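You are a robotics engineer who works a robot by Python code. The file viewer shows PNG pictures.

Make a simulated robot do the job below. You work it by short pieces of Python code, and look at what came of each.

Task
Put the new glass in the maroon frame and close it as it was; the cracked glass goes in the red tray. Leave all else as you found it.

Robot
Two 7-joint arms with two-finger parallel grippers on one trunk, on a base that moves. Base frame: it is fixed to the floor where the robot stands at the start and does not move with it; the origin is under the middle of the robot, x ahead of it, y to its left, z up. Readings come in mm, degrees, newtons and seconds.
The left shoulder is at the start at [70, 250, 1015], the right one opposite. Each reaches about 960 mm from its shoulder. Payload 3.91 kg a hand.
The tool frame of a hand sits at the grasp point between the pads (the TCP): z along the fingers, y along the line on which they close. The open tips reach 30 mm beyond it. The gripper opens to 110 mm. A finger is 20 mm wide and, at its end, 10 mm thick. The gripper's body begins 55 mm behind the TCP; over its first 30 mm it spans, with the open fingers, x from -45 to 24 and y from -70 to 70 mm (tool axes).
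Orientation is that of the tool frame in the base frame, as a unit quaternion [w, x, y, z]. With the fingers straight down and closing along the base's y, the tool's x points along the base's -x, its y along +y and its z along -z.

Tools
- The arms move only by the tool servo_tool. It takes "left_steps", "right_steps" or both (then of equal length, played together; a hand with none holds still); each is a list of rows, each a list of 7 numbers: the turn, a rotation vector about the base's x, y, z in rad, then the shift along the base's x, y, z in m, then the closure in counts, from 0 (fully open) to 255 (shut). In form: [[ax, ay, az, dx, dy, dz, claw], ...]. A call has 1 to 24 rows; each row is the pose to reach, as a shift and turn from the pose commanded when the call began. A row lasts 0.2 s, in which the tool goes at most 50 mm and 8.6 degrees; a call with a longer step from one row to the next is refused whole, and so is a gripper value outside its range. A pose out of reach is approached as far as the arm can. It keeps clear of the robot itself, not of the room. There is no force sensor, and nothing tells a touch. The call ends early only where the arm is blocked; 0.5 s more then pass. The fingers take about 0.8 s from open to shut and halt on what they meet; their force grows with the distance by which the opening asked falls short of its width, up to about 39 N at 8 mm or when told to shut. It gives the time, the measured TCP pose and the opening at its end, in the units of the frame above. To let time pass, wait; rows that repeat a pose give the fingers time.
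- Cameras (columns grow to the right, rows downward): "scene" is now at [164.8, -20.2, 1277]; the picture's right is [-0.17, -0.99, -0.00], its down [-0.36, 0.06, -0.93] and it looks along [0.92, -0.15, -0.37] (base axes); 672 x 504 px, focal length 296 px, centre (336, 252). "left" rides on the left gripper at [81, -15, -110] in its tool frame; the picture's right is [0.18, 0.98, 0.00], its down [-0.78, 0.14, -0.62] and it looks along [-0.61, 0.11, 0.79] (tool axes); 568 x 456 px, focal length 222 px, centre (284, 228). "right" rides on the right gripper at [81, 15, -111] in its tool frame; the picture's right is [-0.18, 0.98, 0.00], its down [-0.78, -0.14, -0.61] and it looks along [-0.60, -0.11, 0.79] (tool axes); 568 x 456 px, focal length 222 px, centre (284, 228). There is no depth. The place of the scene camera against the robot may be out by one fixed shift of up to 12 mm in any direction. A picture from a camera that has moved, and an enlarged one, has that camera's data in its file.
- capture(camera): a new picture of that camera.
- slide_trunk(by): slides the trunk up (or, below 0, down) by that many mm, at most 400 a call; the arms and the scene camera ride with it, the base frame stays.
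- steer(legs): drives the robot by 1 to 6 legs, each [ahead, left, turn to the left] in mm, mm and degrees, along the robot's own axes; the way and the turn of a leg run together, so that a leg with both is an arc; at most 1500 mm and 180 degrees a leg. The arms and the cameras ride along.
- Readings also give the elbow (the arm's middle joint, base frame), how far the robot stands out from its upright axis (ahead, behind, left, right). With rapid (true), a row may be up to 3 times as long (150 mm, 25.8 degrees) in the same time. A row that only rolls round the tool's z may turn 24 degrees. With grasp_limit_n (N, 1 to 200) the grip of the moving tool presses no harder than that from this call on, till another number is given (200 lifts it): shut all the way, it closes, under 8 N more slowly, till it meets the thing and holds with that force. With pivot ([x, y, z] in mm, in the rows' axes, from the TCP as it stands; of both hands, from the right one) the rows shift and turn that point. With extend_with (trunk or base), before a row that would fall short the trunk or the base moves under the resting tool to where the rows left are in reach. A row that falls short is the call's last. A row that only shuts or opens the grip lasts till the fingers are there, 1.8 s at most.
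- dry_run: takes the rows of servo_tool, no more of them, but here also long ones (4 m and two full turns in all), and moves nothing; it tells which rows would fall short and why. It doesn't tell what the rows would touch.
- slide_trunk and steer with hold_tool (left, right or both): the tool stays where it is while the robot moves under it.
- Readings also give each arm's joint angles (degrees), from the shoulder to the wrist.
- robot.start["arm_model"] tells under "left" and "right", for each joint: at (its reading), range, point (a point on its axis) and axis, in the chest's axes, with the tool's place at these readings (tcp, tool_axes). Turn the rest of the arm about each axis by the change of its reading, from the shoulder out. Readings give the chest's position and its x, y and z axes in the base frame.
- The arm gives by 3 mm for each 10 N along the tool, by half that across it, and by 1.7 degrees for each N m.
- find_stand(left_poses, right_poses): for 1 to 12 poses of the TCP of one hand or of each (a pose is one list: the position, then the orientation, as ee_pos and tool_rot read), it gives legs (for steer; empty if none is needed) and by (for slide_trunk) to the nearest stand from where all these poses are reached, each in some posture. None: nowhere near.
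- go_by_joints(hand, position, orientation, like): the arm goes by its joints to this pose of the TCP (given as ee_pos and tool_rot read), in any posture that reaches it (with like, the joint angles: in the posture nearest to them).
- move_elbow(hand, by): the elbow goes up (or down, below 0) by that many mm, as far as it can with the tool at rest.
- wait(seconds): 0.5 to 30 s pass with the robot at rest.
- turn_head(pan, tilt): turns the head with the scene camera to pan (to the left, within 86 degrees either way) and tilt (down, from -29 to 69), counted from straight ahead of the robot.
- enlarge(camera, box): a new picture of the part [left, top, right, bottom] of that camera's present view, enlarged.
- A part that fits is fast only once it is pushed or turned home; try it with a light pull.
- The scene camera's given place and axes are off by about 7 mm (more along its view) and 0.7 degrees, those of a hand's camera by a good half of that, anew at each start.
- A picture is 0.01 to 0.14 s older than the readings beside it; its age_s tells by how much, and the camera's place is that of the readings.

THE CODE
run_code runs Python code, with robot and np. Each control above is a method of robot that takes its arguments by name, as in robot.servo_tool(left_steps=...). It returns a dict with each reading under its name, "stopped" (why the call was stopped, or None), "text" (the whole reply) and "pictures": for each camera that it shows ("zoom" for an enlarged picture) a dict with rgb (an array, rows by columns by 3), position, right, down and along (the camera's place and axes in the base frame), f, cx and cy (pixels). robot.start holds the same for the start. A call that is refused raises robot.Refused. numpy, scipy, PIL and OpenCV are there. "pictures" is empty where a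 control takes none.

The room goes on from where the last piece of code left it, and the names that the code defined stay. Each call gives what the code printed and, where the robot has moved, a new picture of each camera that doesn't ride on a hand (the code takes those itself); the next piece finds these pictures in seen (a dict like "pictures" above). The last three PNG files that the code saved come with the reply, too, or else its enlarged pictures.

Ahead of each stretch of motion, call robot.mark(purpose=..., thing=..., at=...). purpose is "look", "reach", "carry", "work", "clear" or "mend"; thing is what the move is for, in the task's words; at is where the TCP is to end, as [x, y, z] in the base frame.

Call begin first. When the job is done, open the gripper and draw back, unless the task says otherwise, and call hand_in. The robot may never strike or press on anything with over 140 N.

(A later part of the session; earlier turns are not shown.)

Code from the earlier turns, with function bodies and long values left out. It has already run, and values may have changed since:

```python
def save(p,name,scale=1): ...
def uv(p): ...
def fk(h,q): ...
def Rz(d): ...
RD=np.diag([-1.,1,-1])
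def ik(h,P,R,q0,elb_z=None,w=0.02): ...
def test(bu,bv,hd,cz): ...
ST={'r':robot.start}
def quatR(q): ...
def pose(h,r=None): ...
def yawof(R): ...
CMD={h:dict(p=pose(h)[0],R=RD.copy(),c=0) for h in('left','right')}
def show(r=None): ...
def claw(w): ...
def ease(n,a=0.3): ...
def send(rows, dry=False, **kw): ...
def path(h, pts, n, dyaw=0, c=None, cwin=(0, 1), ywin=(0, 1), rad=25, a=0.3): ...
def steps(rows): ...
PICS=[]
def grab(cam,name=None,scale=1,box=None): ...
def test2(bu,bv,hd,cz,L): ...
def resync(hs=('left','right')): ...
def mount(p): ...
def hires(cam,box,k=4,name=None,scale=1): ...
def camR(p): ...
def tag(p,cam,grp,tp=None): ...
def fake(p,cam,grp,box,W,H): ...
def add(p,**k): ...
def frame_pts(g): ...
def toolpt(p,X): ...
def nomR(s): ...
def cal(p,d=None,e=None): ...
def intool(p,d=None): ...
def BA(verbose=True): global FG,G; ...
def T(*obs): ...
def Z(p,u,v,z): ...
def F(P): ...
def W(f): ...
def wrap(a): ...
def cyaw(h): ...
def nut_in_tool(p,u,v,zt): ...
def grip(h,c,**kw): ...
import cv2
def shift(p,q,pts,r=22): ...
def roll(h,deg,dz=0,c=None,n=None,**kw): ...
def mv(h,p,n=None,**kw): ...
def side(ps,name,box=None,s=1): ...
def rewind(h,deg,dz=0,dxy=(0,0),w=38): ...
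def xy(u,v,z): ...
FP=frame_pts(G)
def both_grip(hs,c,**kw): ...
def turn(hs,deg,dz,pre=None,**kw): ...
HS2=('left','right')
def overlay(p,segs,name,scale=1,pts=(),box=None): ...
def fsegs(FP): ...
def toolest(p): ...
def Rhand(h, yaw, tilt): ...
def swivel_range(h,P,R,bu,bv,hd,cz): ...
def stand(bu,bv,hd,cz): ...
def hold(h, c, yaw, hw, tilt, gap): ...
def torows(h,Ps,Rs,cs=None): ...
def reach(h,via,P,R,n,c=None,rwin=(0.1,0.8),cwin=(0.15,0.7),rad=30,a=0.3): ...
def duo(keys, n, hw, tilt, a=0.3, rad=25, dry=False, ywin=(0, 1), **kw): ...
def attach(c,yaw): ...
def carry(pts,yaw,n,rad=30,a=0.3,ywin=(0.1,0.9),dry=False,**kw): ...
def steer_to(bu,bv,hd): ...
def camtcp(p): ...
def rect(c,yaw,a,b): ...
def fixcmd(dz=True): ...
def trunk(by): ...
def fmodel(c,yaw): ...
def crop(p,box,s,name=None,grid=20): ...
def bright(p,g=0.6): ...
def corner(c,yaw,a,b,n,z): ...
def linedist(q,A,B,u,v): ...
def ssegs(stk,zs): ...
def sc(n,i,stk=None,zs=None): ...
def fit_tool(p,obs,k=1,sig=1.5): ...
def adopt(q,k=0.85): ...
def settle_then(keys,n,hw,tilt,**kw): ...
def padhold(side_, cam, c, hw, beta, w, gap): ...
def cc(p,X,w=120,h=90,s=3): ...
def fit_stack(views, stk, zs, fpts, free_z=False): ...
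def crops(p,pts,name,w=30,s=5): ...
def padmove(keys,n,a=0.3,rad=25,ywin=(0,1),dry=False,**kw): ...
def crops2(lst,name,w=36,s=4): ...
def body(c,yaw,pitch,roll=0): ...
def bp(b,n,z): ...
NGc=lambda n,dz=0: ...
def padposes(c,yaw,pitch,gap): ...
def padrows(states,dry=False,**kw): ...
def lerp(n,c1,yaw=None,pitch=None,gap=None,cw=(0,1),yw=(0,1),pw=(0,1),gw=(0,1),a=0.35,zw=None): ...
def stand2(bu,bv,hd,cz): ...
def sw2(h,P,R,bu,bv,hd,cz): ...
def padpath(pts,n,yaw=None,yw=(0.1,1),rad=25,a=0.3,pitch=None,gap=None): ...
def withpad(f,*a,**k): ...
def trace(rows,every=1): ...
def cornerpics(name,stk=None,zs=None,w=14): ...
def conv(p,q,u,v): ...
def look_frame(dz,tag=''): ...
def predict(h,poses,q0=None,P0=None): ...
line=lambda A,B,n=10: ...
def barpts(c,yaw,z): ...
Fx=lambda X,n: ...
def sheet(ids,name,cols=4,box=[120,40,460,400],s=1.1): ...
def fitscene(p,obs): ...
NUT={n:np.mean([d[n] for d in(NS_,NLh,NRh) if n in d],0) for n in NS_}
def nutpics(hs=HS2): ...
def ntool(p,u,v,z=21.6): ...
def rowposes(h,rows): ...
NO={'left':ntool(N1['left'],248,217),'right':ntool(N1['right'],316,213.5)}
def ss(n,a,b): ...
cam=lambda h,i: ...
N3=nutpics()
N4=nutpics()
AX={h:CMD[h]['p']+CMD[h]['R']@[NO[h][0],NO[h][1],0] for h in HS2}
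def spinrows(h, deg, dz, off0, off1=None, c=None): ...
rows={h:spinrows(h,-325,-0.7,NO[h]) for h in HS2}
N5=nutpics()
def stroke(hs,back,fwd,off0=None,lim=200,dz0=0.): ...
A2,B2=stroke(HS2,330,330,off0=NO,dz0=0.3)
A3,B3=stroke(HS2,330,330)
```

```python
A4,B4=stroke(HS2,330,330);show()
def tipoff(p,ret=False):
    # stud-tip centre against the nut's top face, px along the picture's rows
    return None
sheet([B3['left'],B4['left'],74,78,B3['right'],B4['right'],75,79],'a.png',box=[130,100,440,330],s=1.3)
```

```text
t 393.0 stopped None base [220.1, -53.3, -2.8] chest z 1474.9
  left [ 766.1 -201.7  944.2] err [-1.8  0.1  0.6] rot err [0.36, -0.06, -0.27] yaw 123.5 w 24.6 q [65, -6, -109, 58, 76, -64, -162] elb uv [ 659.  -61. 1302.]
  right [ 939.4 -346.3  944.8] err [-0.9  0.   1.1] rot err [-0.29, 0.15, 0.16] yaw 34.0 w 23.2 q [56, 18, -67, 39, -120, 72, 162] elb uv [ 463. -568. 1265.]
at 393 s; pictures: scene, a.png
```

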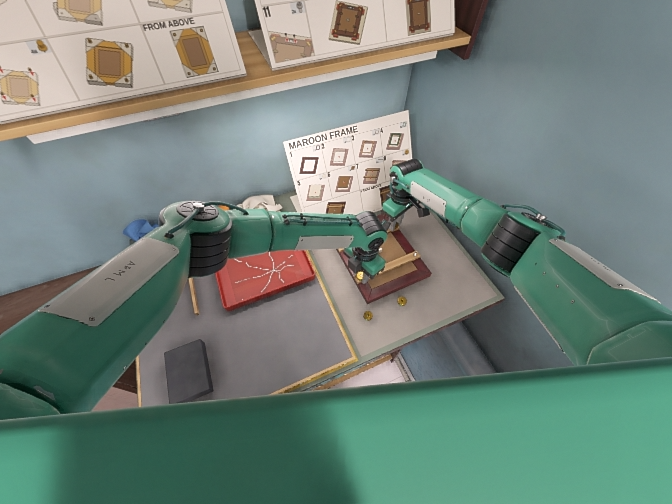

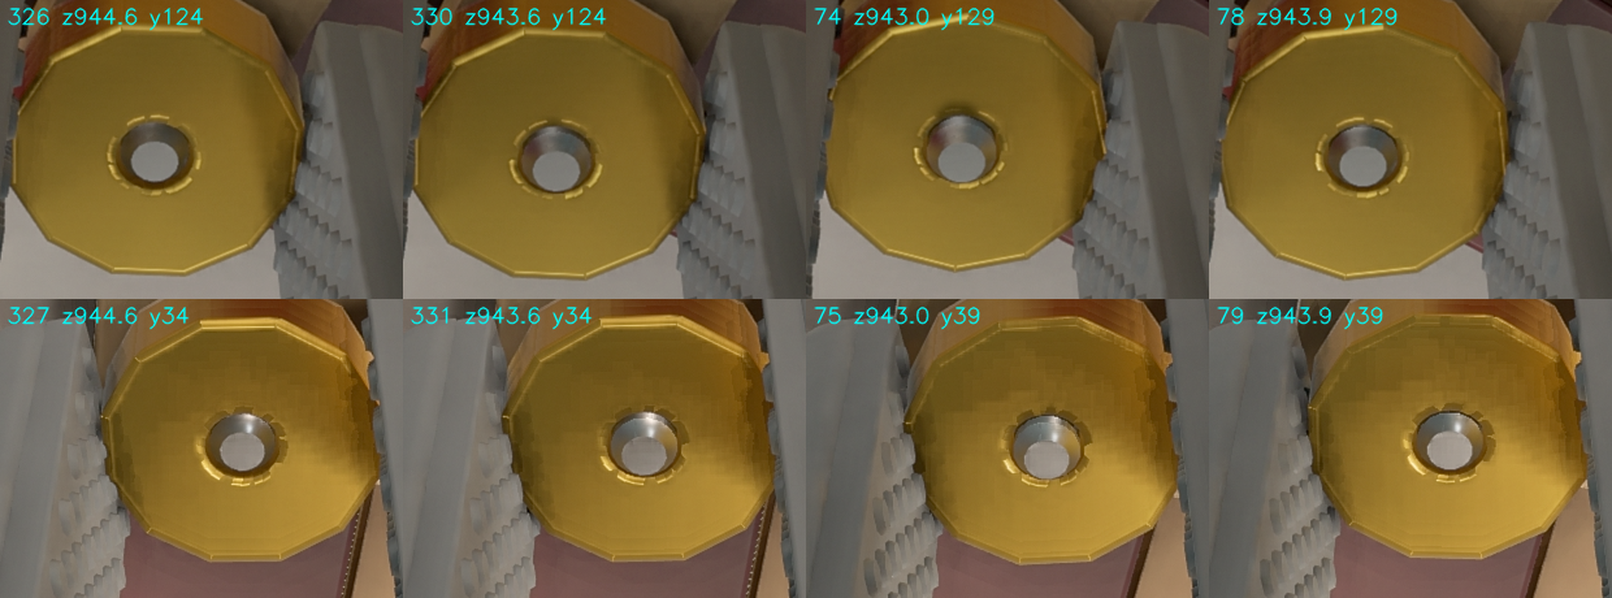

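```python
A5,B5=stroke(HS2,210,100,lim=22);show()
def more(hs,deg,lim=None):
    R={}
    for h in hs:
        n=max(2,int(np.ceil(deg/8)));rows=np.zeros((n,7));s=np.arange(1,n+1)/n;rows[:,2]=-np.radians(deg)*s;rows[:,5]=-deg/360e3*s;rows[:,6]=255;R[h]=rows
    r=send(R,**({} if lim is None else dict(grasp_limit_n=lim)));return nutpics(hs)
B6=more(HS2,40);show()
sheet([A5['left'],B5['left'],B6['left'],74,A5['right'],B5['right'],B6['right'],75],'a.png')
```

```text
t 398.8 stopped None base [220.1, -53.3, -2.8] chest z 1475.4
  left [ 765.1 -201.1  942.8] err [-2.8  0.7 -0.6] rot err [-0.05, 0.1, -0.17] yaw -126.4 w 24.4 q [61, -5, -102, 58, 69, -68, -53] elb uv [ 654.  -54. 1282.]
  right [ 938.8 -345.8  944.9] err [-1.5  0.5  1.5] rot err [0.15, -0.29, -0.03] yaw 143.8 w 24.6 q [58, 19, -76, 39, -112, 68, 54] elb uv [ 467. -578. 1278.]
t 400.3 stopped None base [220.1, -53.3, -2.8] chest z 1475.9
  left [ 765.2 -200.7  942.7] err [-2.7  1.1 -0.6] rot err [0.09, 0.24, -0.37] yaw -166.6 w 23.3 q [63, -6, -106, 58, 72, -66, -93] elb uv [ 656.  -60. 1292.]
  right [ 938.4 -345.5  944.9] err [-1.9  0.8  1.6] rot err [-0.1, -0.5, 0.32] yaw 104.1 w 24.7 q [58, 18, -74, 39, -114, 69, 94] elb uv [ 464. -573. 1275.]
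at 400 s; pictures: scene, a.png
```

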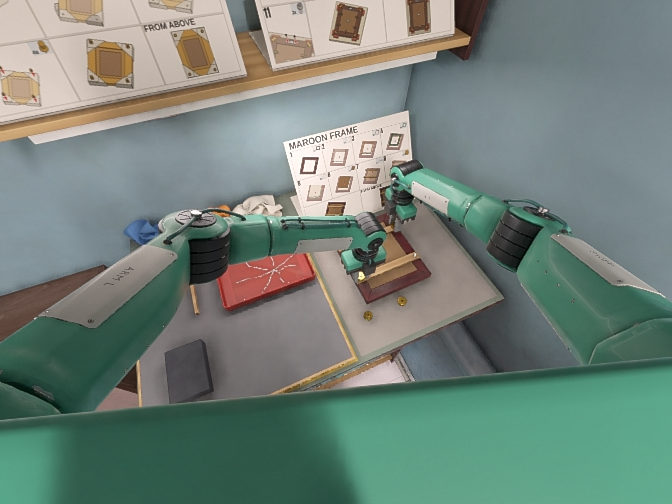

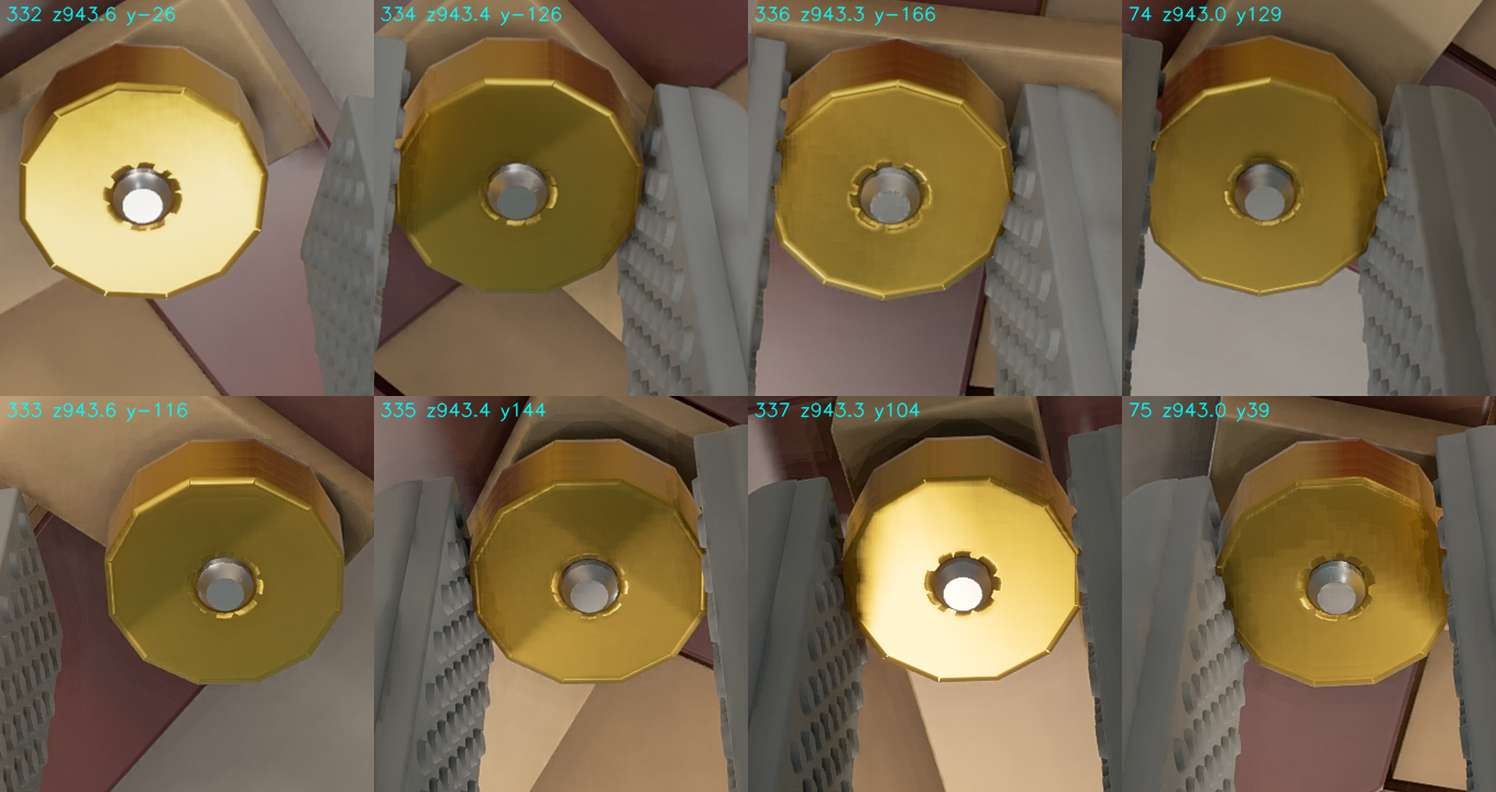

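```python
def topview(p,ztop=922.0,S=10,R_=16,c=None):
    t=intool(p);zt=p['cp'][2]-ztop;g=(np.arange(2*R_*S)-R_*S+0.5)/S
    X_,Y_=np.meshgrid(g,g);Wd=np.stack([-Y_,-X_,0*X_],-1)   # picture up = base +x, picture left = base +y
    T_=Wd@p['cR'];T_[...,2]=zt;d=T_-t['position'];z=d@t['along']
    u=(t['cx']+t['f']*(d@t['right'])/z-0.5).astype(np.float32);v=(t['cy']+t['f']*(d@t['down'])/z-0.5).astype(np.float32)
    im=cv2.remap(np.ascontiguousarray(bright(p,0.8)['rgb']),u,v,cv2.INTER_CUBIC)
    cv2.putText(im,'%d y%.0f'%(p['id'],yawof(p['cR'])),(4,16),0,0.5,(0,255,255),1,cv2.LINE_AA);return im
def tops(rowsP,name): save({'rgb':np.vstack([np.hstack([topview(p) for p in r]) for r in rowsP])},name)
B7=more(HS2,38,lim=200);show()
tops([[A5[h],B5[h],B6[h],B7[h],PICS[i]] for h,i in(('left',73),('right',72))],'a.png')
```

```text
t 401.7 stopped None base [220.1, -53.3, -2.8] chest z 1473.3
  left [ 765.5 -200.6  942.7] err [-2.4  1.2 -0.5] rot err [0.43, 0.38, 0.29] yaw 156.1 w 23.0 q [65, -6, -108, 58, 75, -65, -130] elb uv [ 659.  -62. 1301.]
  right [ 938.8 -344.9  944.5] err [-1.5  1.4  1.3] rot err [-0.16, 0.03, 0.52] yaw 66.3 w 22.9 q [57, 18, -71, 39, -116, 70, 131] elb uv [ 464. -572. 1268.]
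at 402 s; pictures: scene, a.png
```

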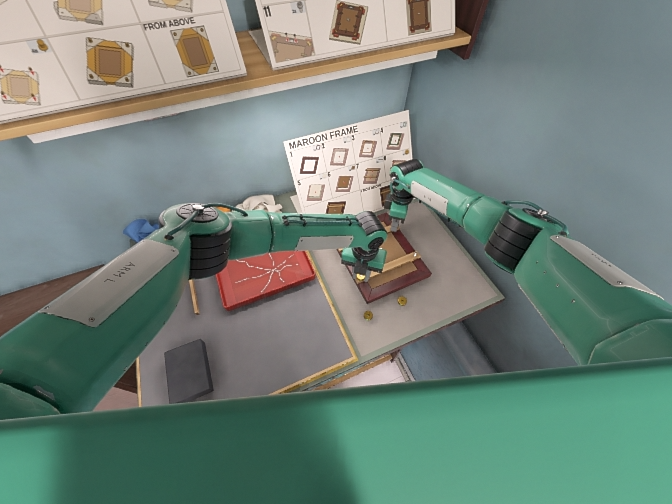

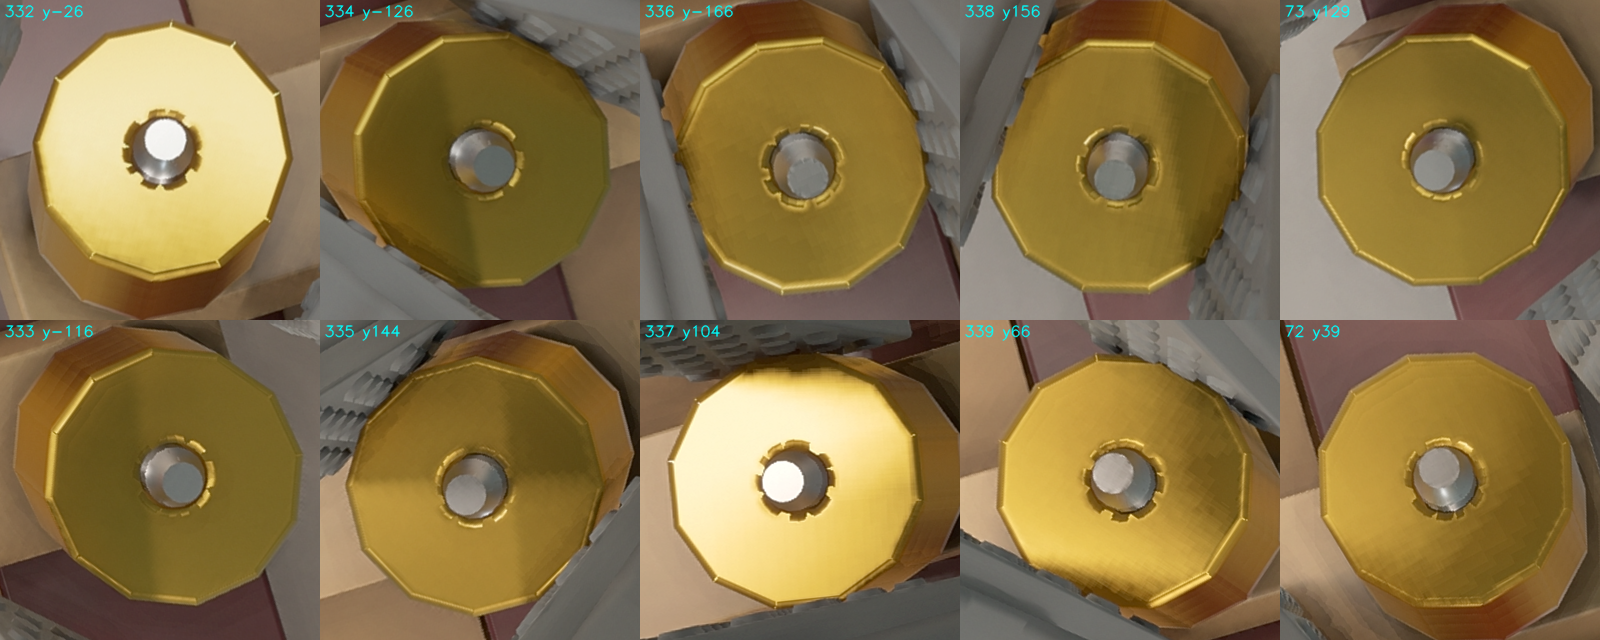

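```python
from scipy.ndimage import map_coordinates, gaussian_filter
from scipy.optimize import minimize
def nutfit(p,ztop=922.0,draw=False):
    S=14;R_=16;im=topview(p,ztop,S,R_).astype(float);im=gaussian_filter(im,(1,1,0))
    gy,gx=np.gradient(im,axis=(0,1));samp=lambda A,x,y:np.stack([map_coordinates(A[...,k],[y,x],order=1) for k in range(3)],1)
    t=intool(p);cw=p['cR']@np.r_[t['position'][:2],0];e=np.array([cw[1],cw[0]]);dist=np.linalg.norm(e);e/=dist   # away from the camera, in picture axes
    c0=R_*S-0.5;a0=np.arctan2(e[1],e[0])
    def edge(x,y,nx,ny): return np.linalg.norm(samp(gx,x,y)*nx[:,None]+samp(gy,x,y)*ny[:,None],axis=1)
    def poly(v,r=12.55):
        A=v[2]+np.radians(30)*np.arange(12);A=A[np.cos(A-a0)>0.05];s=np.linspace(-2.6,2.6,9);n=np.repeat(A,9);s=np.tile(s,len(A))
        x=c0+S*(v[0]+r*np.cos(n)-s*np.sin(n));y=c0+S*(v[1]+r*np.sin(n)+s*np.cos(n));return x,y,np.cos(n),np.sin(n)
    best=max(((np.sqrt(edge(*poly((a,b,c)))).mean(),(a,b,c)) for a in np.arange(-2,2.1,.25) for b in np.arange(-2,2.1,.25) for c in np.radians(np.arange(0,30,3))))[1]
    v=minimize(lambda v:-np.sqrt(edge(*poly(v))).mean(),best,method='Nelder-Mead',options=dict(initial_simplex=np.array(best)+np.vstack([np.zeros(3),np.diag([.1,.1,.02])]))).x
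    A=np.linspace(0,2*np.pi,48,endpoint=False);circ=lambda w,r=1.85:(c0+S*(w[0]+r*np.cos(A)),c0+S*(w[1]+r*np.sin(A)),np.cos(A),np.sin(A))
    bw=max(((np.sqrt(edge(*circ(v[:2]+e*s+q*np.array([-e[1],e[0]])))).mean(),s,q) for s in np.arange(-1.5,2.2,.1) for q in(-.2,-.1,0,.1,.2)))
    w0=v[:2]+e*bw[1]+bw[2]*np.array([-e[1],e[0]]);w=minimize(lambda w:-np.sqrt(edge(*circ(w))).mean(),w0,method='Nelder-Mead',options=dict(initial_simplex=w0+np.array([[0,0],[.05,0],[0,.05]]))).x
    hgt=(w-v[:2])@e/dist*(p['cp'][2]-ztop-t['position'][2])
    if draw:
        o=np.ascontiguousarray(im.astype(np.uint8))
        for x,y in list(zip(*poly(v)[:2]))+list(zip(*circ(w)[:2]))[::3]: cv2.circle(o,(int(round(x)),int(round(y))),1,(255,0,255),-1)
        return hgt,np.degrees(v[2])%30,o
    return round(hgt,2),round(np.degrees(v[2])%30,1)
for h,ids in(('left',[73,74,78]),('right',[72,75,79,100,101,30])):
    print(h,'start',[nutfit(PICS[i]) for i in ids],'now',[nutfit(x[h]) for x in(B4,B5,B6,B7)])
save({'rgb':np.hstack([nutfit(p,draw=True)[2] for p in(B7['left'],PICS[74],B7['right'],PICS[75])])},'a.png',0.9)
sheet([B6['left'],B7['left'],B6['right'],B7['right']],'b.png',box=[190,150,380,270],s=2)
```

```text
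left start [(np.float64(2.26), np.float64(28.3)), (np.float64(2.35), np.float64(28.3)), (np.float64(1.33), np.float64(3.4))] now [(np.float64(2.01), np.float64(18.4)), (np.float64(2.43), np.float64(26.6)), (np.float64(3.64), np.float64(24.3)), (np.float64(3.13), np.float64(15.7))]
right start [(np.float64(2.29), np.float64(28.1)), (np.float64(1.95), np.float64(29.1)), (np.float64(1.4), np.float64(3.4)), (np.float64(2.28), np.float64(28.3)), (np.float64(2.23), np.float64(27.4)), (np.float64(3.51), np.float64(27.9))] now [(np.float64(1.89), np.float64(6.6)), (np.float64(2.39), np.float64(15.3)), (np.float64(3.42), np.float64(24.2)), (np.float64(3.5), np.float64(3.1))]
at 402 s; pictures: a.png, b.png
```

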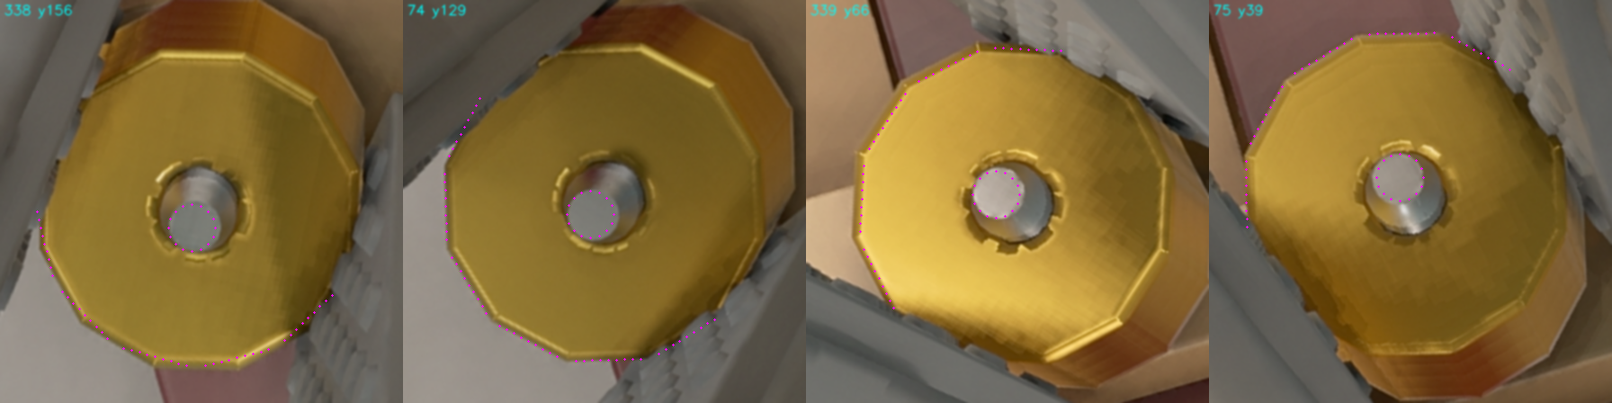

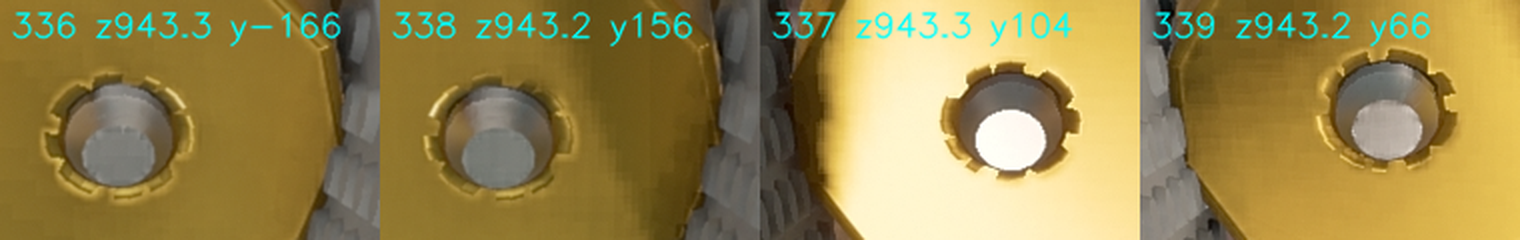

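```python
B8=more(HS2,15);show()
tops([[B5[h],B6[h],B7[h],B8[h],PICS[i]] for h,i in(('left',73),('right',72))],'a.png')
sheet([B7['left'],B8['left'],B7['right'],B8['right']],'b.png')
```

```text
t 402.4 stopped None base [220.1, -53.3, -2.8] chest z 1473.3
  left [ 766.  -202.1  942.7] err [-1.9 -0.3 -0.4] rot err [0.55, 0.17, 0.91] yaw 141.7 w 23.6 q [65, -6, -109, 58, 76, -65, -144] elb uv [ 660.  -60. 1300.]
  right [ 937.7 -347.6  944.7] err [-2.6 -1.3  1.6] rot err [-0.3, 0.37, 1.04] yaw 51.8 w 23.5 q [57, 18, -70, 39, -117, 71, 145] elb uv [ 464. -574. 1267.]
at 402 s; pictures: scene, a.png, b.png
```

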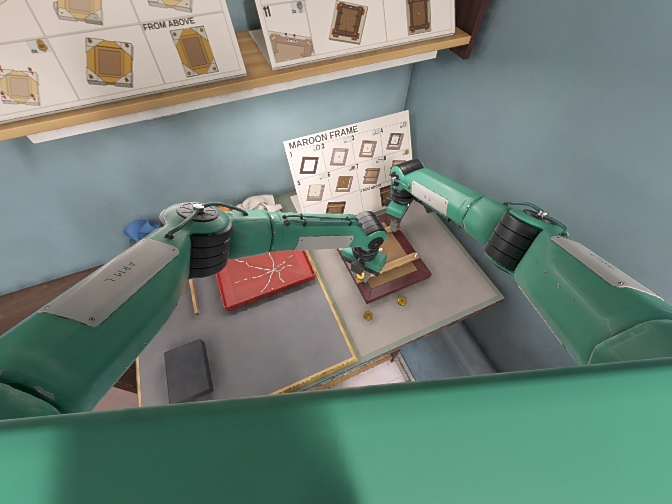

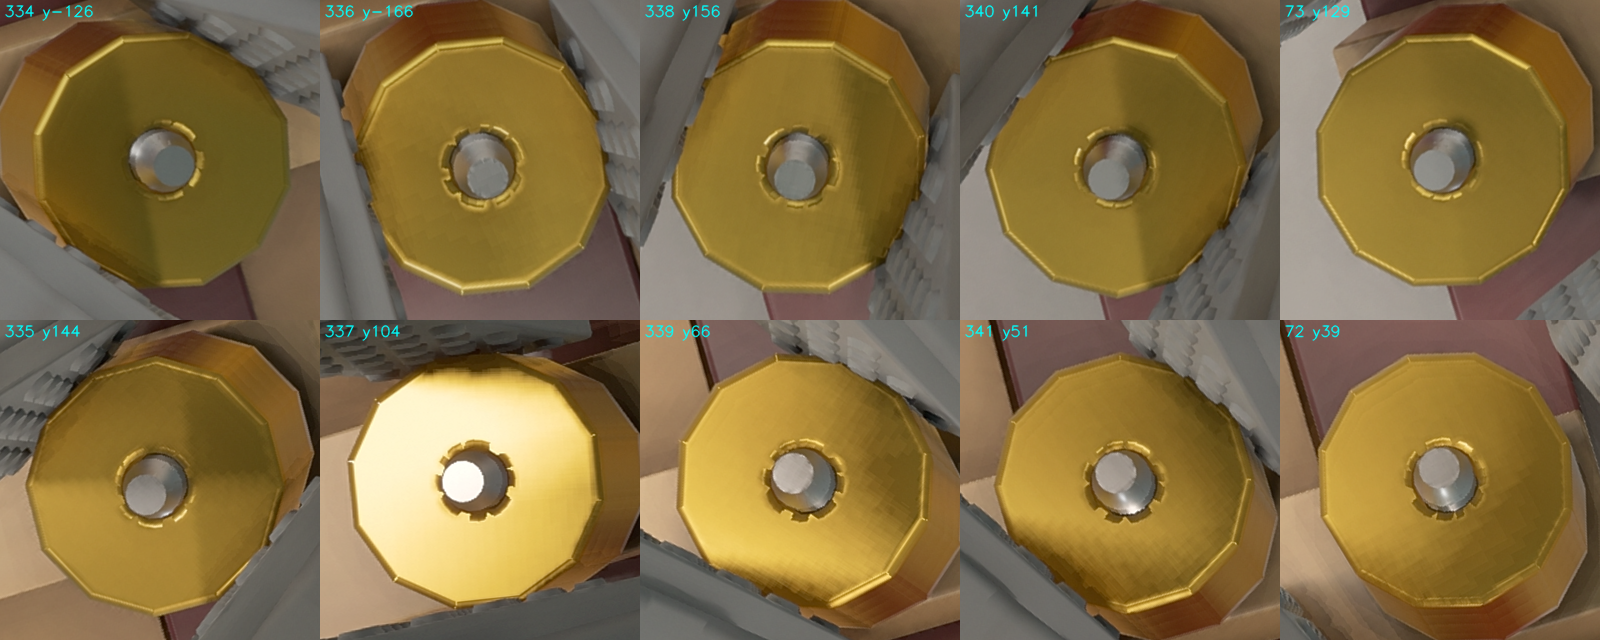

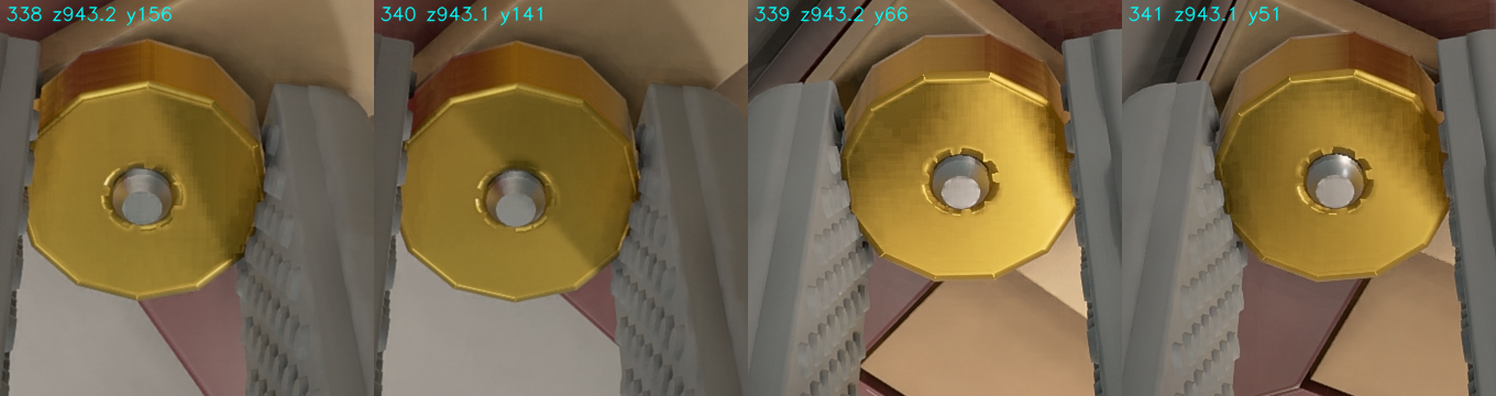

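```python
send({h:path(h,[CMD[h]['p']+[0,0,1.2]],2) for h in HS2});B9=nutpics();show()
robot.mark(purpose='clear',thing='nuts',at=(CMD['right']['p']+[0,0,30]).tolist())
both_grip(HS2,claw(38));B10=nutpics();show()
tops([[B8[h],B9[h],B10[h],PICS[i]] for h,i in(('left',73),('right',72))],'a.png')
print([nutfit(x[h]) for h in HS2 for x in(B8,B9,B10)])
```

```text
t 402.9 stopped None base [220.1, -53.3, -2.9] chest z 1474.3
  left [ 766.  -202.1  942.7] err [-1.9 -0.3 -1.6] rot err [0.44, 0.21, 0.54] yaw 141.4 w 23.6 q [65, -6, -109, 58, 76, -65, -144] elb uv [ 660.  -60. 1300.]
  right [ 937.8 -347.6  944.6] err [-2.5 -1.3  0.3] rot err [-0.3, 0.36, 0.63] yaw 51.4 w 23.5 q [57, 18, -70, 39, -117, 71, 146] elb uv [ 463. -570. 1270.]
t 403.5 stopped None base [220.1, -53.3, -2.8] chest z 1473.7
  left [ 765.2 -201.3  945. ] err [-2.7  0.5  0.7] rot err [0.01, 0.36, -0.07] yaw 140.7 w 38.4 q [65, -6, -109, 58, 76, -64, -145] elb uv [ 663.  -60. 1302.]
  right [ 939.6 -344.6  945.4] err [-0.7  1.7  1.1] rot err [-0.46, -0.09, 0.11] yaw 50.9 w 38.3 q [57, 18, -70, 40, -117, 71, 147] elb uv [ 462. -572. 1265.]
[(np.float64(2.23), np.float64(15.0)), (np.float64(2.1), np.float64(14.3)), (np.float64(3.82), np.float64(12.5)), (np.float64(3.49), np.float64(12.9)), (np.float64(3.12), np.float64(13.2)), (np.float64(-2.59), np.float64(21.1))]
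at 404 s; pictures: scene, a.png
```

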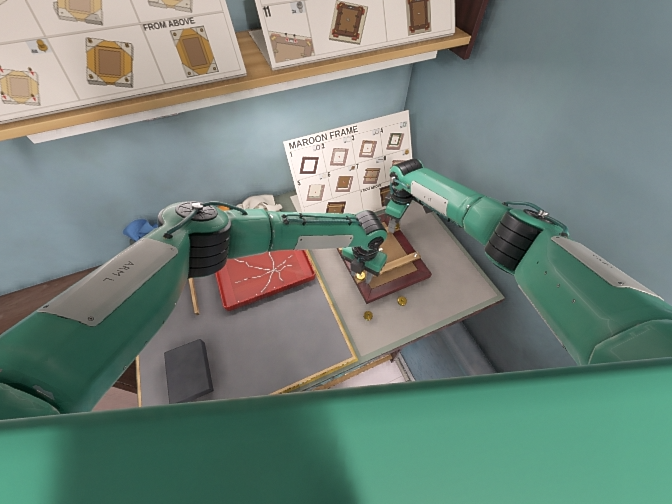

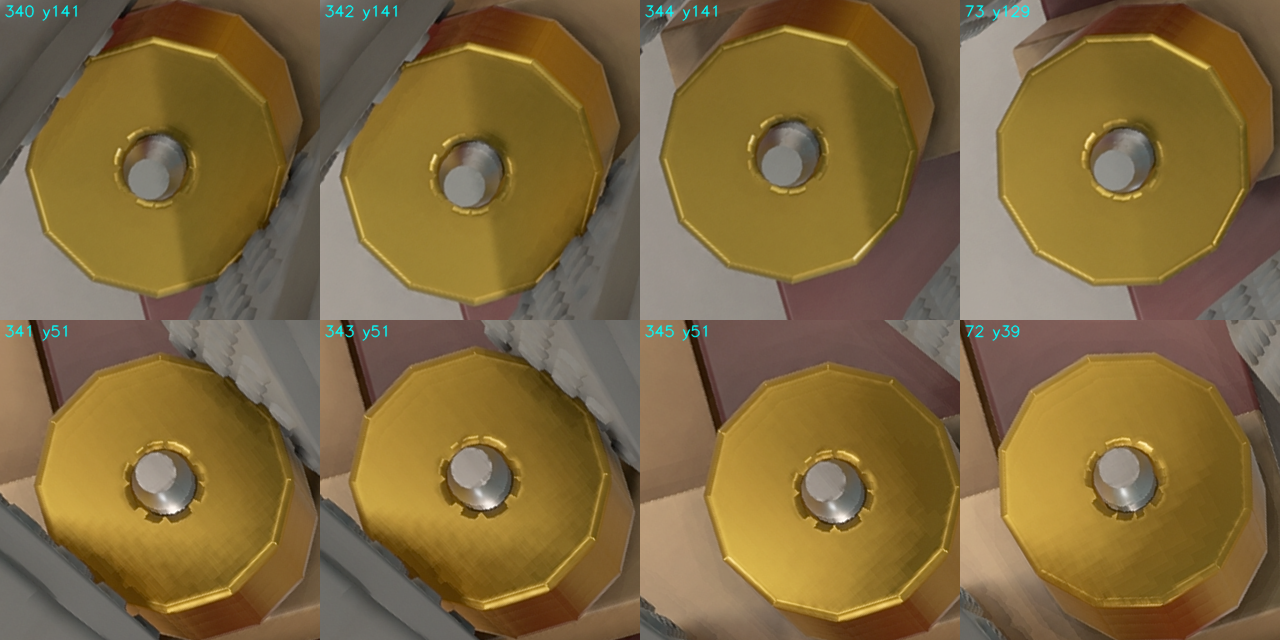

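```python
def nutfit2(p,ztop=922.0,draw=False):
    S=14;R_=16;im0=topview(p,ztop,S,R_);im=gaussian_filter(im0.astype(float),(1,1,0))
    m=(im[...,1]-im[...,2])/(im[...,1]+im[...,2]+1);my,mx=np.gradient(gaussian_filter(m,1));gy,gx=np.gradient(im.mean(2))
    t=intool(p);cw=p['cR']@np.r_[t['position'][:2],0];e=np.array([cw[1],cw[0]]);dist=np.linalg.norm(e);e/=dist
    c0=R_*S-0.5;a0=np.arctan2(e[1],e[0]);mc=lambda A,x,y:map_coordinates(A,[y,x],order=1)
    def poly(v,r=12.55):
        A=v[2]+np.radians(30)*np.arange(12);A=A[np.cos(A-a0)>0.3];s=np.linspace(-2.6,2.6,9);n=np.repeat(A,9);s=np.tile(s,len(A))
        return c0+S*(v[0]+r*np.cos(n)-s*np.sin(n)),c0+S*(v[1]+r*np.sin(n)+s*np.cos(n)),np.cos(n),np.sin(n)
    def sp(v): x,y,a,b=poly(v);return -(mc(mx,x,y)*a+mc(my,x,y)*b).mean()
    best=max(((sp((a,b,c)),(a,b,c)) for a in np.arange(-2,2.1,.2) for b in np.arange(-2,2.1,.2) for c in np.radians(np.arange(0,30,3))))[1]
    v=minimize(lambda v:-sp(v),best,method='Nelder-Mead',options=dict(fatol=1e-8,initial_simplex=np.array(best)+np.vstack([np.zeros(3),np.diag([.1,.1,.02])]))).x
    A=np.linspace(0,2*np.pi,48,endpoint=False);circ=lambda w,r=1.85:(c0+S*(w[0]+r*np.cos(A)),c0+S*(w[1]+r*np.sin(A)),np.cos(A),np.sin(A))
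    def sc2(w): x,y,a,b=circ(w);return np.sqrt(np.abs(mc(gx,x,y)*a+mc(gy,x,y)*b)).mean()
    bw=max(((sc2(v[:2]+e*s+q*np.array([-e[1],e[0]])),s,q) for s in np.arange(-1.2,2.2,.08) for q in np.arange(-.3,.31,.1)))
    w0=v[:2]+e*bw[1]+bw[2]*np.array([-e[1],e[0]]);w=minimize(lambda w:-sc2(w),w0,method='Nelder-Mead',options=dict(initial_simplex=w0+np.array([[0,0],[.05,0],[0,.05]]))).x
    hgt=(w-v[:2])@e/dist*(p['cp'][2]-ztop-t['position'][2]);off=p['cR'].T@np.array([-v[1],-v[0],0])
    if draw:
        o=np.ascontiguousarray(im0)
        for x,y in list(zip(*poly(v)[:2]))+list(zip(*circ(w)[:2]))[::3]: cv2.circle(o,(int(round(x)),int(round(y))),1,(255,0,255),-1)
        return o
    return float(round(hgt,2)),float(round(np.degrees(v[2])%30,1)),off[:2].round(2).tolist()
for h,ids in(('left',[73,74,76,78,82]),('right',[72,75,77,79,83,100,101,30])):
    print(h,'start',[nutfit2(PICS[i])[:2] for i in ids]);print('   now',[nutfit2(x[h])[:2] for x in(B3,A4,B4,A5,B5,B6,B7,B8,B9,B10)])
save({'rgb':np.hstack([nutfit2(p,draw=True) for p in(B10['left'],PICS[73],B10['right'],PICS[72])])},'a.png',0.9)
```

```text
left start [(2.49, 28.7), (2.6, 27.9), (1.73, 2.9), (1.6, 3.7), (0.52, 16.9)]
   now [(1.03, 18.4), (1.2, 18.6), (2.26, 18.8), (2.06, 18.6), (2.73, 26.7), (2.91, 24.9), (2.26, 0.1), (2.48, 14.3), (2.33, 13.8), (2.65, 12.9)]
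right start [(2.59, 27.2), (2.43, 27.1), (1.73, 2.7), (1.87, 7.4), (0.68, 19.3), (2.57, 29.3), (2.5, 29.3), (2.61, 27.9)]
   now [(1.43, 5.3), (1.38, 5.2), (2.39, 3.1), (2.81, 5.7), (2.54, 15.0), (1.84, 24.2), (2.49, 2.9), (2.63, 13.5), (2.27, 12.3), (2.42, 7.1)]
at 404 s; pictures: a.png
```

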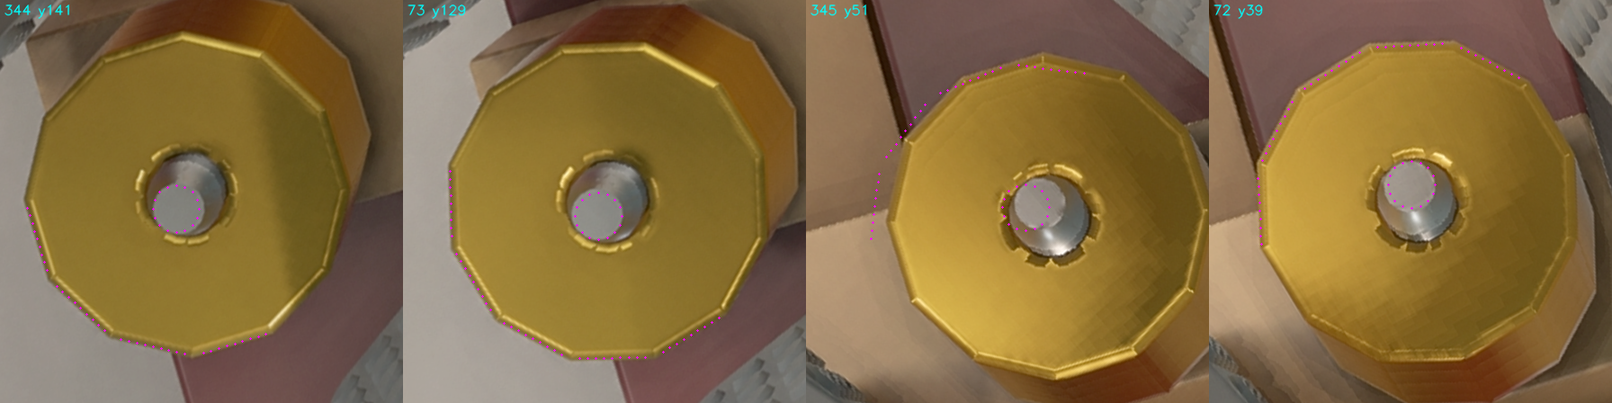

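```python
pl=np.r_[NUT['FL'][:2],912];pr=np.r_[NUT['NR'][:2],912]
def seq(P0,y0,P1,y1,n=10): return [(P,Rz(y0+(y1-y0)*s)@RD) for P,s in zip(line(P0,P1,n),np.linspace(0,1,n))]
print(yawof(RD),cyaw('left'),cyaw('right'))
sNR=np.r_[FP['sNR'][:2],946];sFL=np.r_[FP['sFL'][:2],946];up=np.array([0,0,36.])
for h,y0,yp,pp,st,ye in(('right',cyaw('right'),106.8,pr,sNR,372),('left',cyaw('left'),286.8,pl,sFL,462)):
    S=seq(CMD[h]['p']+up,y0,pp+2*up,yp)+seq(pp+2*up,yp,pp,yp,3)+seq(pp,yp,pp+2*up,yp,3)+seq(pp+2*up,yp,st+up,ye,14)+seq(st+up,ye,st,ye,2)+seq(st,ye,st,ye-330,16)
    o=predict(h,S)
    for i in(9,12,20,25,29,31,39,47): print(h,i,o[i])
    print('min v',min(x[0][1] for x in o))
```

```text
-0.0 140.8117068455396 50.8117068455396
right 9 (array([ 303., -701., 1280.]), array([  47.,   47.,  -81.,  104., -124.,   75.,  130.]))
right 12 (array([ 307., -680., 1251.]), array([  43.,   43.,  -83.,   95., -128.,   68.,  127.]))
right 20 (array([ 336., -708., 1319.]), array([  58.,   46.,  -92.,   97., -116.,   68.,   45.]))
right 25 (array([ 372., -705., 1354.]), array([  68.,   44., -103.,   87., -107.,   62.,  -64.]))
right 29 (array([ 396., -695., 1368.]), array([  71.,   40., -107.,   77.,  -99.,   59., -153.]))
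right 31 (array([ 403., -683., 1347.]), array([  68.,   38., -108.,   73.,  -99.,   56., -155.]))
right 39 (array([ 388., -683., 1325.]), array([  63.,   39.,  -99.,   73., -104.,   60.,   -2.]))
right 47 (array([ 366., -676., 1287.]), array([  54.,   39.,  -83.,   73., -113.,   67.,  172.]))
min v -708.0
left 9 (array([ 654.,  -16., 1251.]), array([ 57.,   0., -97.,  81.,  57., -80.,  16.]))
left 12 (array([ 629.,  -24., 1224.]), array([  52.,   -2., -100.,   71.,   55.,  -73.,   12.]))
left 20 (array([ 643.,  -12., 1234.]), array([ 53.,   0., -86.,  72.,  53., -82.,  57.]))
left 25 (array([ 628.,  -38., 1230.]), array([ 51.,  -4., -72.,  56.,  47., -83., 107.]))
left 29 (array([ 619.,  -88., 1257.]), array([ 55., -12., -62.,  35.,  43., -79., 147.]))
left 31 (array([ 605., -113., 1263.]), array([ 55., -16., -62.,  23.,  43., -72., 143.]))
left 39 (array([ 613., -111., 1271.]), array([ 57., -15., -73.,  23.,  54., -70., -10.]))
left 47 (array([ 620., -111., 1280.]), array([  59.,  -15.,  -84.,   23.,   64.,  -68., -184.]))
min v -113.0
at 404 s; pictures: none, as the robot has not moved
```

```python
r=ST['r'];C=np.array(r['chest position']);Rc=np.array(r['chest axes']).T;h='right'
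for drop in(40,60,80):
    q=np.array(r['right_joint angles'],float);z0=r['right_elbow'][2]
    q,e,_=ik(h,Rc.T@(CMD[h]['p']-C),Rc.T@CMD[h]['R'],q,elb_z=z0-drop-C[2],w=0.001)
    S=seq(CMD[h]['p']+up,cyaw(h),pr+up,106.8)+seq(pr+up,106.8,pr,106.8,3)+seq(pr,106.8,pr+2*up,106.8,3)+seq(pr+2*up,106.8,sNR+up,375,14)+seq(sNR+up,375,sNR,375,2)+seq(sNR,375,sNR,51,16)
    o=predict(h,S,q0=q);Qs=np.array([x[1] for x in o]);print(drop,'start',q.round(),'min v',min(x[0][1] for x in o),'J5',Qs[:,4].min(),'J6',Qs[:,5].max(),'J7',Qs[:,6].min(),Qs[:,6].max(),'elbow z',min(x[0][2] for x in o))
```

```text
40 start [  48.   10.  -33.   36. -149.   79.  137.] min v -691.0 J5 -149.0 J6 94.0 J7 -161.0 148.0 elbow z 1150.0
60 start [  46.    6.  -17.   36. -164.   81.  131.] min v -682.0 J5 -164.0 J6 102.0 J7 -163.0 139.0 elbow z 1110.0
80 start [  46.    6.  -17.   36. -164.   81.  131.] min v -682.0 J5 -164.0 J6 102.0 J7 -163.0 139.0 elbow z 1110.0
at 404 s; pictures: none, as the robot has not moved
```

```python
Z_=lambda P,z:np.r_[P[:2],z]
for drop in(0,15,30,40):
    q=np.array(r['right_joint angles'],float);z0=r['right_elbow'][2]
    q,e,_=ik(h,Rc.T@(CMD[h]['p']-C),Rc.T@CMD[h]['R'],q,elb_z=z0-drop-C[2],w=0.001)
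    m_=pr+0.55*(sNR-pr)
    S=seq(Z_(CMD[h]['p'],962),cyaw(h),Z_(pr,950),106.8)+seq(Z_(pr,950),106.8,pr,106.8,3)+seq(pr,106.8,Z_(pr,955),106.8,3)+seq(Z_(pr,955),106.8,Z_(m_,966),116.8,5)+seq(Z_(m_,966),116.8,Z_(sNR,980),375,12)+seq(Z_(sNR,980),375,sNR,375,2)+seq(sNR,375,sNR,51,16)
    o=predict(h,S,q0=q);Qs=np.array([x[1] for x in o]);print(drop,'start',q.round(),'v',[int(o[i][0][1]) for i in(9,12,20,26,32,34,42,50)],'min',min(x[0][1] for x in o),'J5',Qs[:,4].min(),'J6',Qs[:,5].max(),'J7',Qs[:,6].min(),Qs[:,6].max())
```

```text
0 start [  56.   17.  -66.   36. -119.   71.  144.] v [-688, -677, -690, -698, -695, -683, -681, -669] min -698.0 J5 -129.0 J6 75.0 J7 -158.0 161.0
15 start [  53.   15.  -55.   36. -129.   74.  142.] v [-671, -659, -675, -692, -694, -683, -676, -650] min -695.0 J5 -133.0 J6 81.0 J7 -159.0 157.0
30 start [  50.   13.  -43.   36. -140.   77.  139.] v [-642, -631, -651, -683, -691, -680, -666, -621] min -691.0 J5 -140.0 J6 86.0 J7 -160.0 152.0
40 start [  48.   10.  -33.   36. -149.   79.  137.] v [-611, -601, -625, -673, -688, -677, -657, -592] min -688.0 J5 -149.0 J6 91.0 J7 -161.0 147.0
at 404 s; pictures: none, as the robot has not moved
```

```python
def pred_stand(bu,bv,hd,dz=0):
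    r0=ST['r'];x,y,h0=r0['robot x, y, heading'];Rr_=Rz(hd+15.3-h0);t=xy(bu,bv,0);f=lambda p:Rr_@(np.array(p)-[x,y,0])+t+[0,0,dz]
    ST['r']=dict(r0);ST['r']['chest position']=f(r0['chest position']);ST['r']['chest axes']=(Rr_@np.array(r0['chest axes']).T).T
    try:
        dy=hd+15.3-h0;out=[]
        for h,yp,pp,st,ye in(('right',106.8,pr,sNR,377+dy),('left',286.8,pl,sFL,474+dy)):
            P0=f(CMD[h]['p']);m_=pp+0.4*(st-pp)
            S=seq(P0,cyaw(h)+dy,Z_(P0,965),cyaw(h)+dy,2)+seq(Z_(P0,965),cyaw(h)+dy,Z_(pp,950),yp)+seq(Z_(pp,950),yp,pp,yp,3)+seq(pp,yp,Z_(pp,955),yp,3)+seq(Z_(pp,955),yp,Z_(m_,966),yp+10,5)+seq(Z_(m_,966),yp+10,Z_(st,980),ye,12)+seq(Z_(st,980),ye,st,ye,2)+seq(st,ye,st,ye-324,16)
            o=predict(h,S);Qs=np.array([x[1] for x in o]);out.append('%s minv %d J4 %d J7 %d..%d J2 %d'%(h,min(x[0][1] for x in o),Qs[:,3].min(),Qs[36,6],Qs[-1,6],Qs[:,1].min()))
        print((bu,bv,hd,dz),out)
    finally: ST['r']=r0
for st in[(196,-60,-28,0),(196,-45,-32,0),(196,-70,-26,0)]: pred_stand(*st)
```

```text
(196, -60, -28, 0) ['right minv -633 J4 36 J7 -165..157 J2 17', 'left minv -97 J4 28 J7 151..-170 J2 -8']
(196, -45, -32, 0) ['right minv -607 J4 36 J7 -167..155 J2 17', 'left minv -115 J4 32 J7 150..-170 J2 -7']
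(196, -70, -26, 0) ['right minv -647 J4 36 J7 -164..158 J2 17', 'left minv -97 J4 27 J7 152..-169 J2 -9']
at 404 s; pictures: none, as the robot has not moved
```

```python
robot.mark(purpose='clear',thing='nuts',at=Z_(CMD['right']['p'],972).tolist())
send({h:path(h,[Z_(CMD[h]['p'],972)],4) for h in HS2})
robot.mark(purpose='reach',thing='last two nuts',at=pr.tolist())
steer_to(195,-68,-26);fixcmd(dz=False);show()
HP={h:hires(h,[0,0,568,270],2) for h in HS2}
ptsN=[Z_(NUT[n],890.4) for n in('FL','NR')]+[FP['s'+n] for n in('NL','NR','FL','FR')]
overlay(bright(HP['left']),fsegs(FP),'l.png',pts=ptsN);overlay(bright(HP['right']),fsegs(FP),'r.png',pts=ptsN)
```

```text
leg [-18.6  37.3  -7.9] base uv [193.5 -68.1   0. ] -25.900000000000002 None
corrected by [-0.5 -0.7  0. ] 0.03
t 406.3 stopped None base [204.6, -14.6, -10.6] chest z 1474.5
  left [ 725.8 -237.   972.3] err [-0.8 -0.2  0.3] rot err [0.03, 0.36, -0.07] yaw 133.0 w 38.4 q [67, -5, -107, 62, 76, -67, -143] elb uv [ 671.  -79. 1319.]
  right [ 877.9 -403.2  972.7] err [0.1 0.1 0.7] rot err [-0.3, 0.13, 0.03] yaw 43.1 w 38.3 q [58, 21, -70, 45, -117, 74, 149] elb uv [ 382. -579. 1274.]
at 406 s; pictures: scene, l.png, r.png
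```

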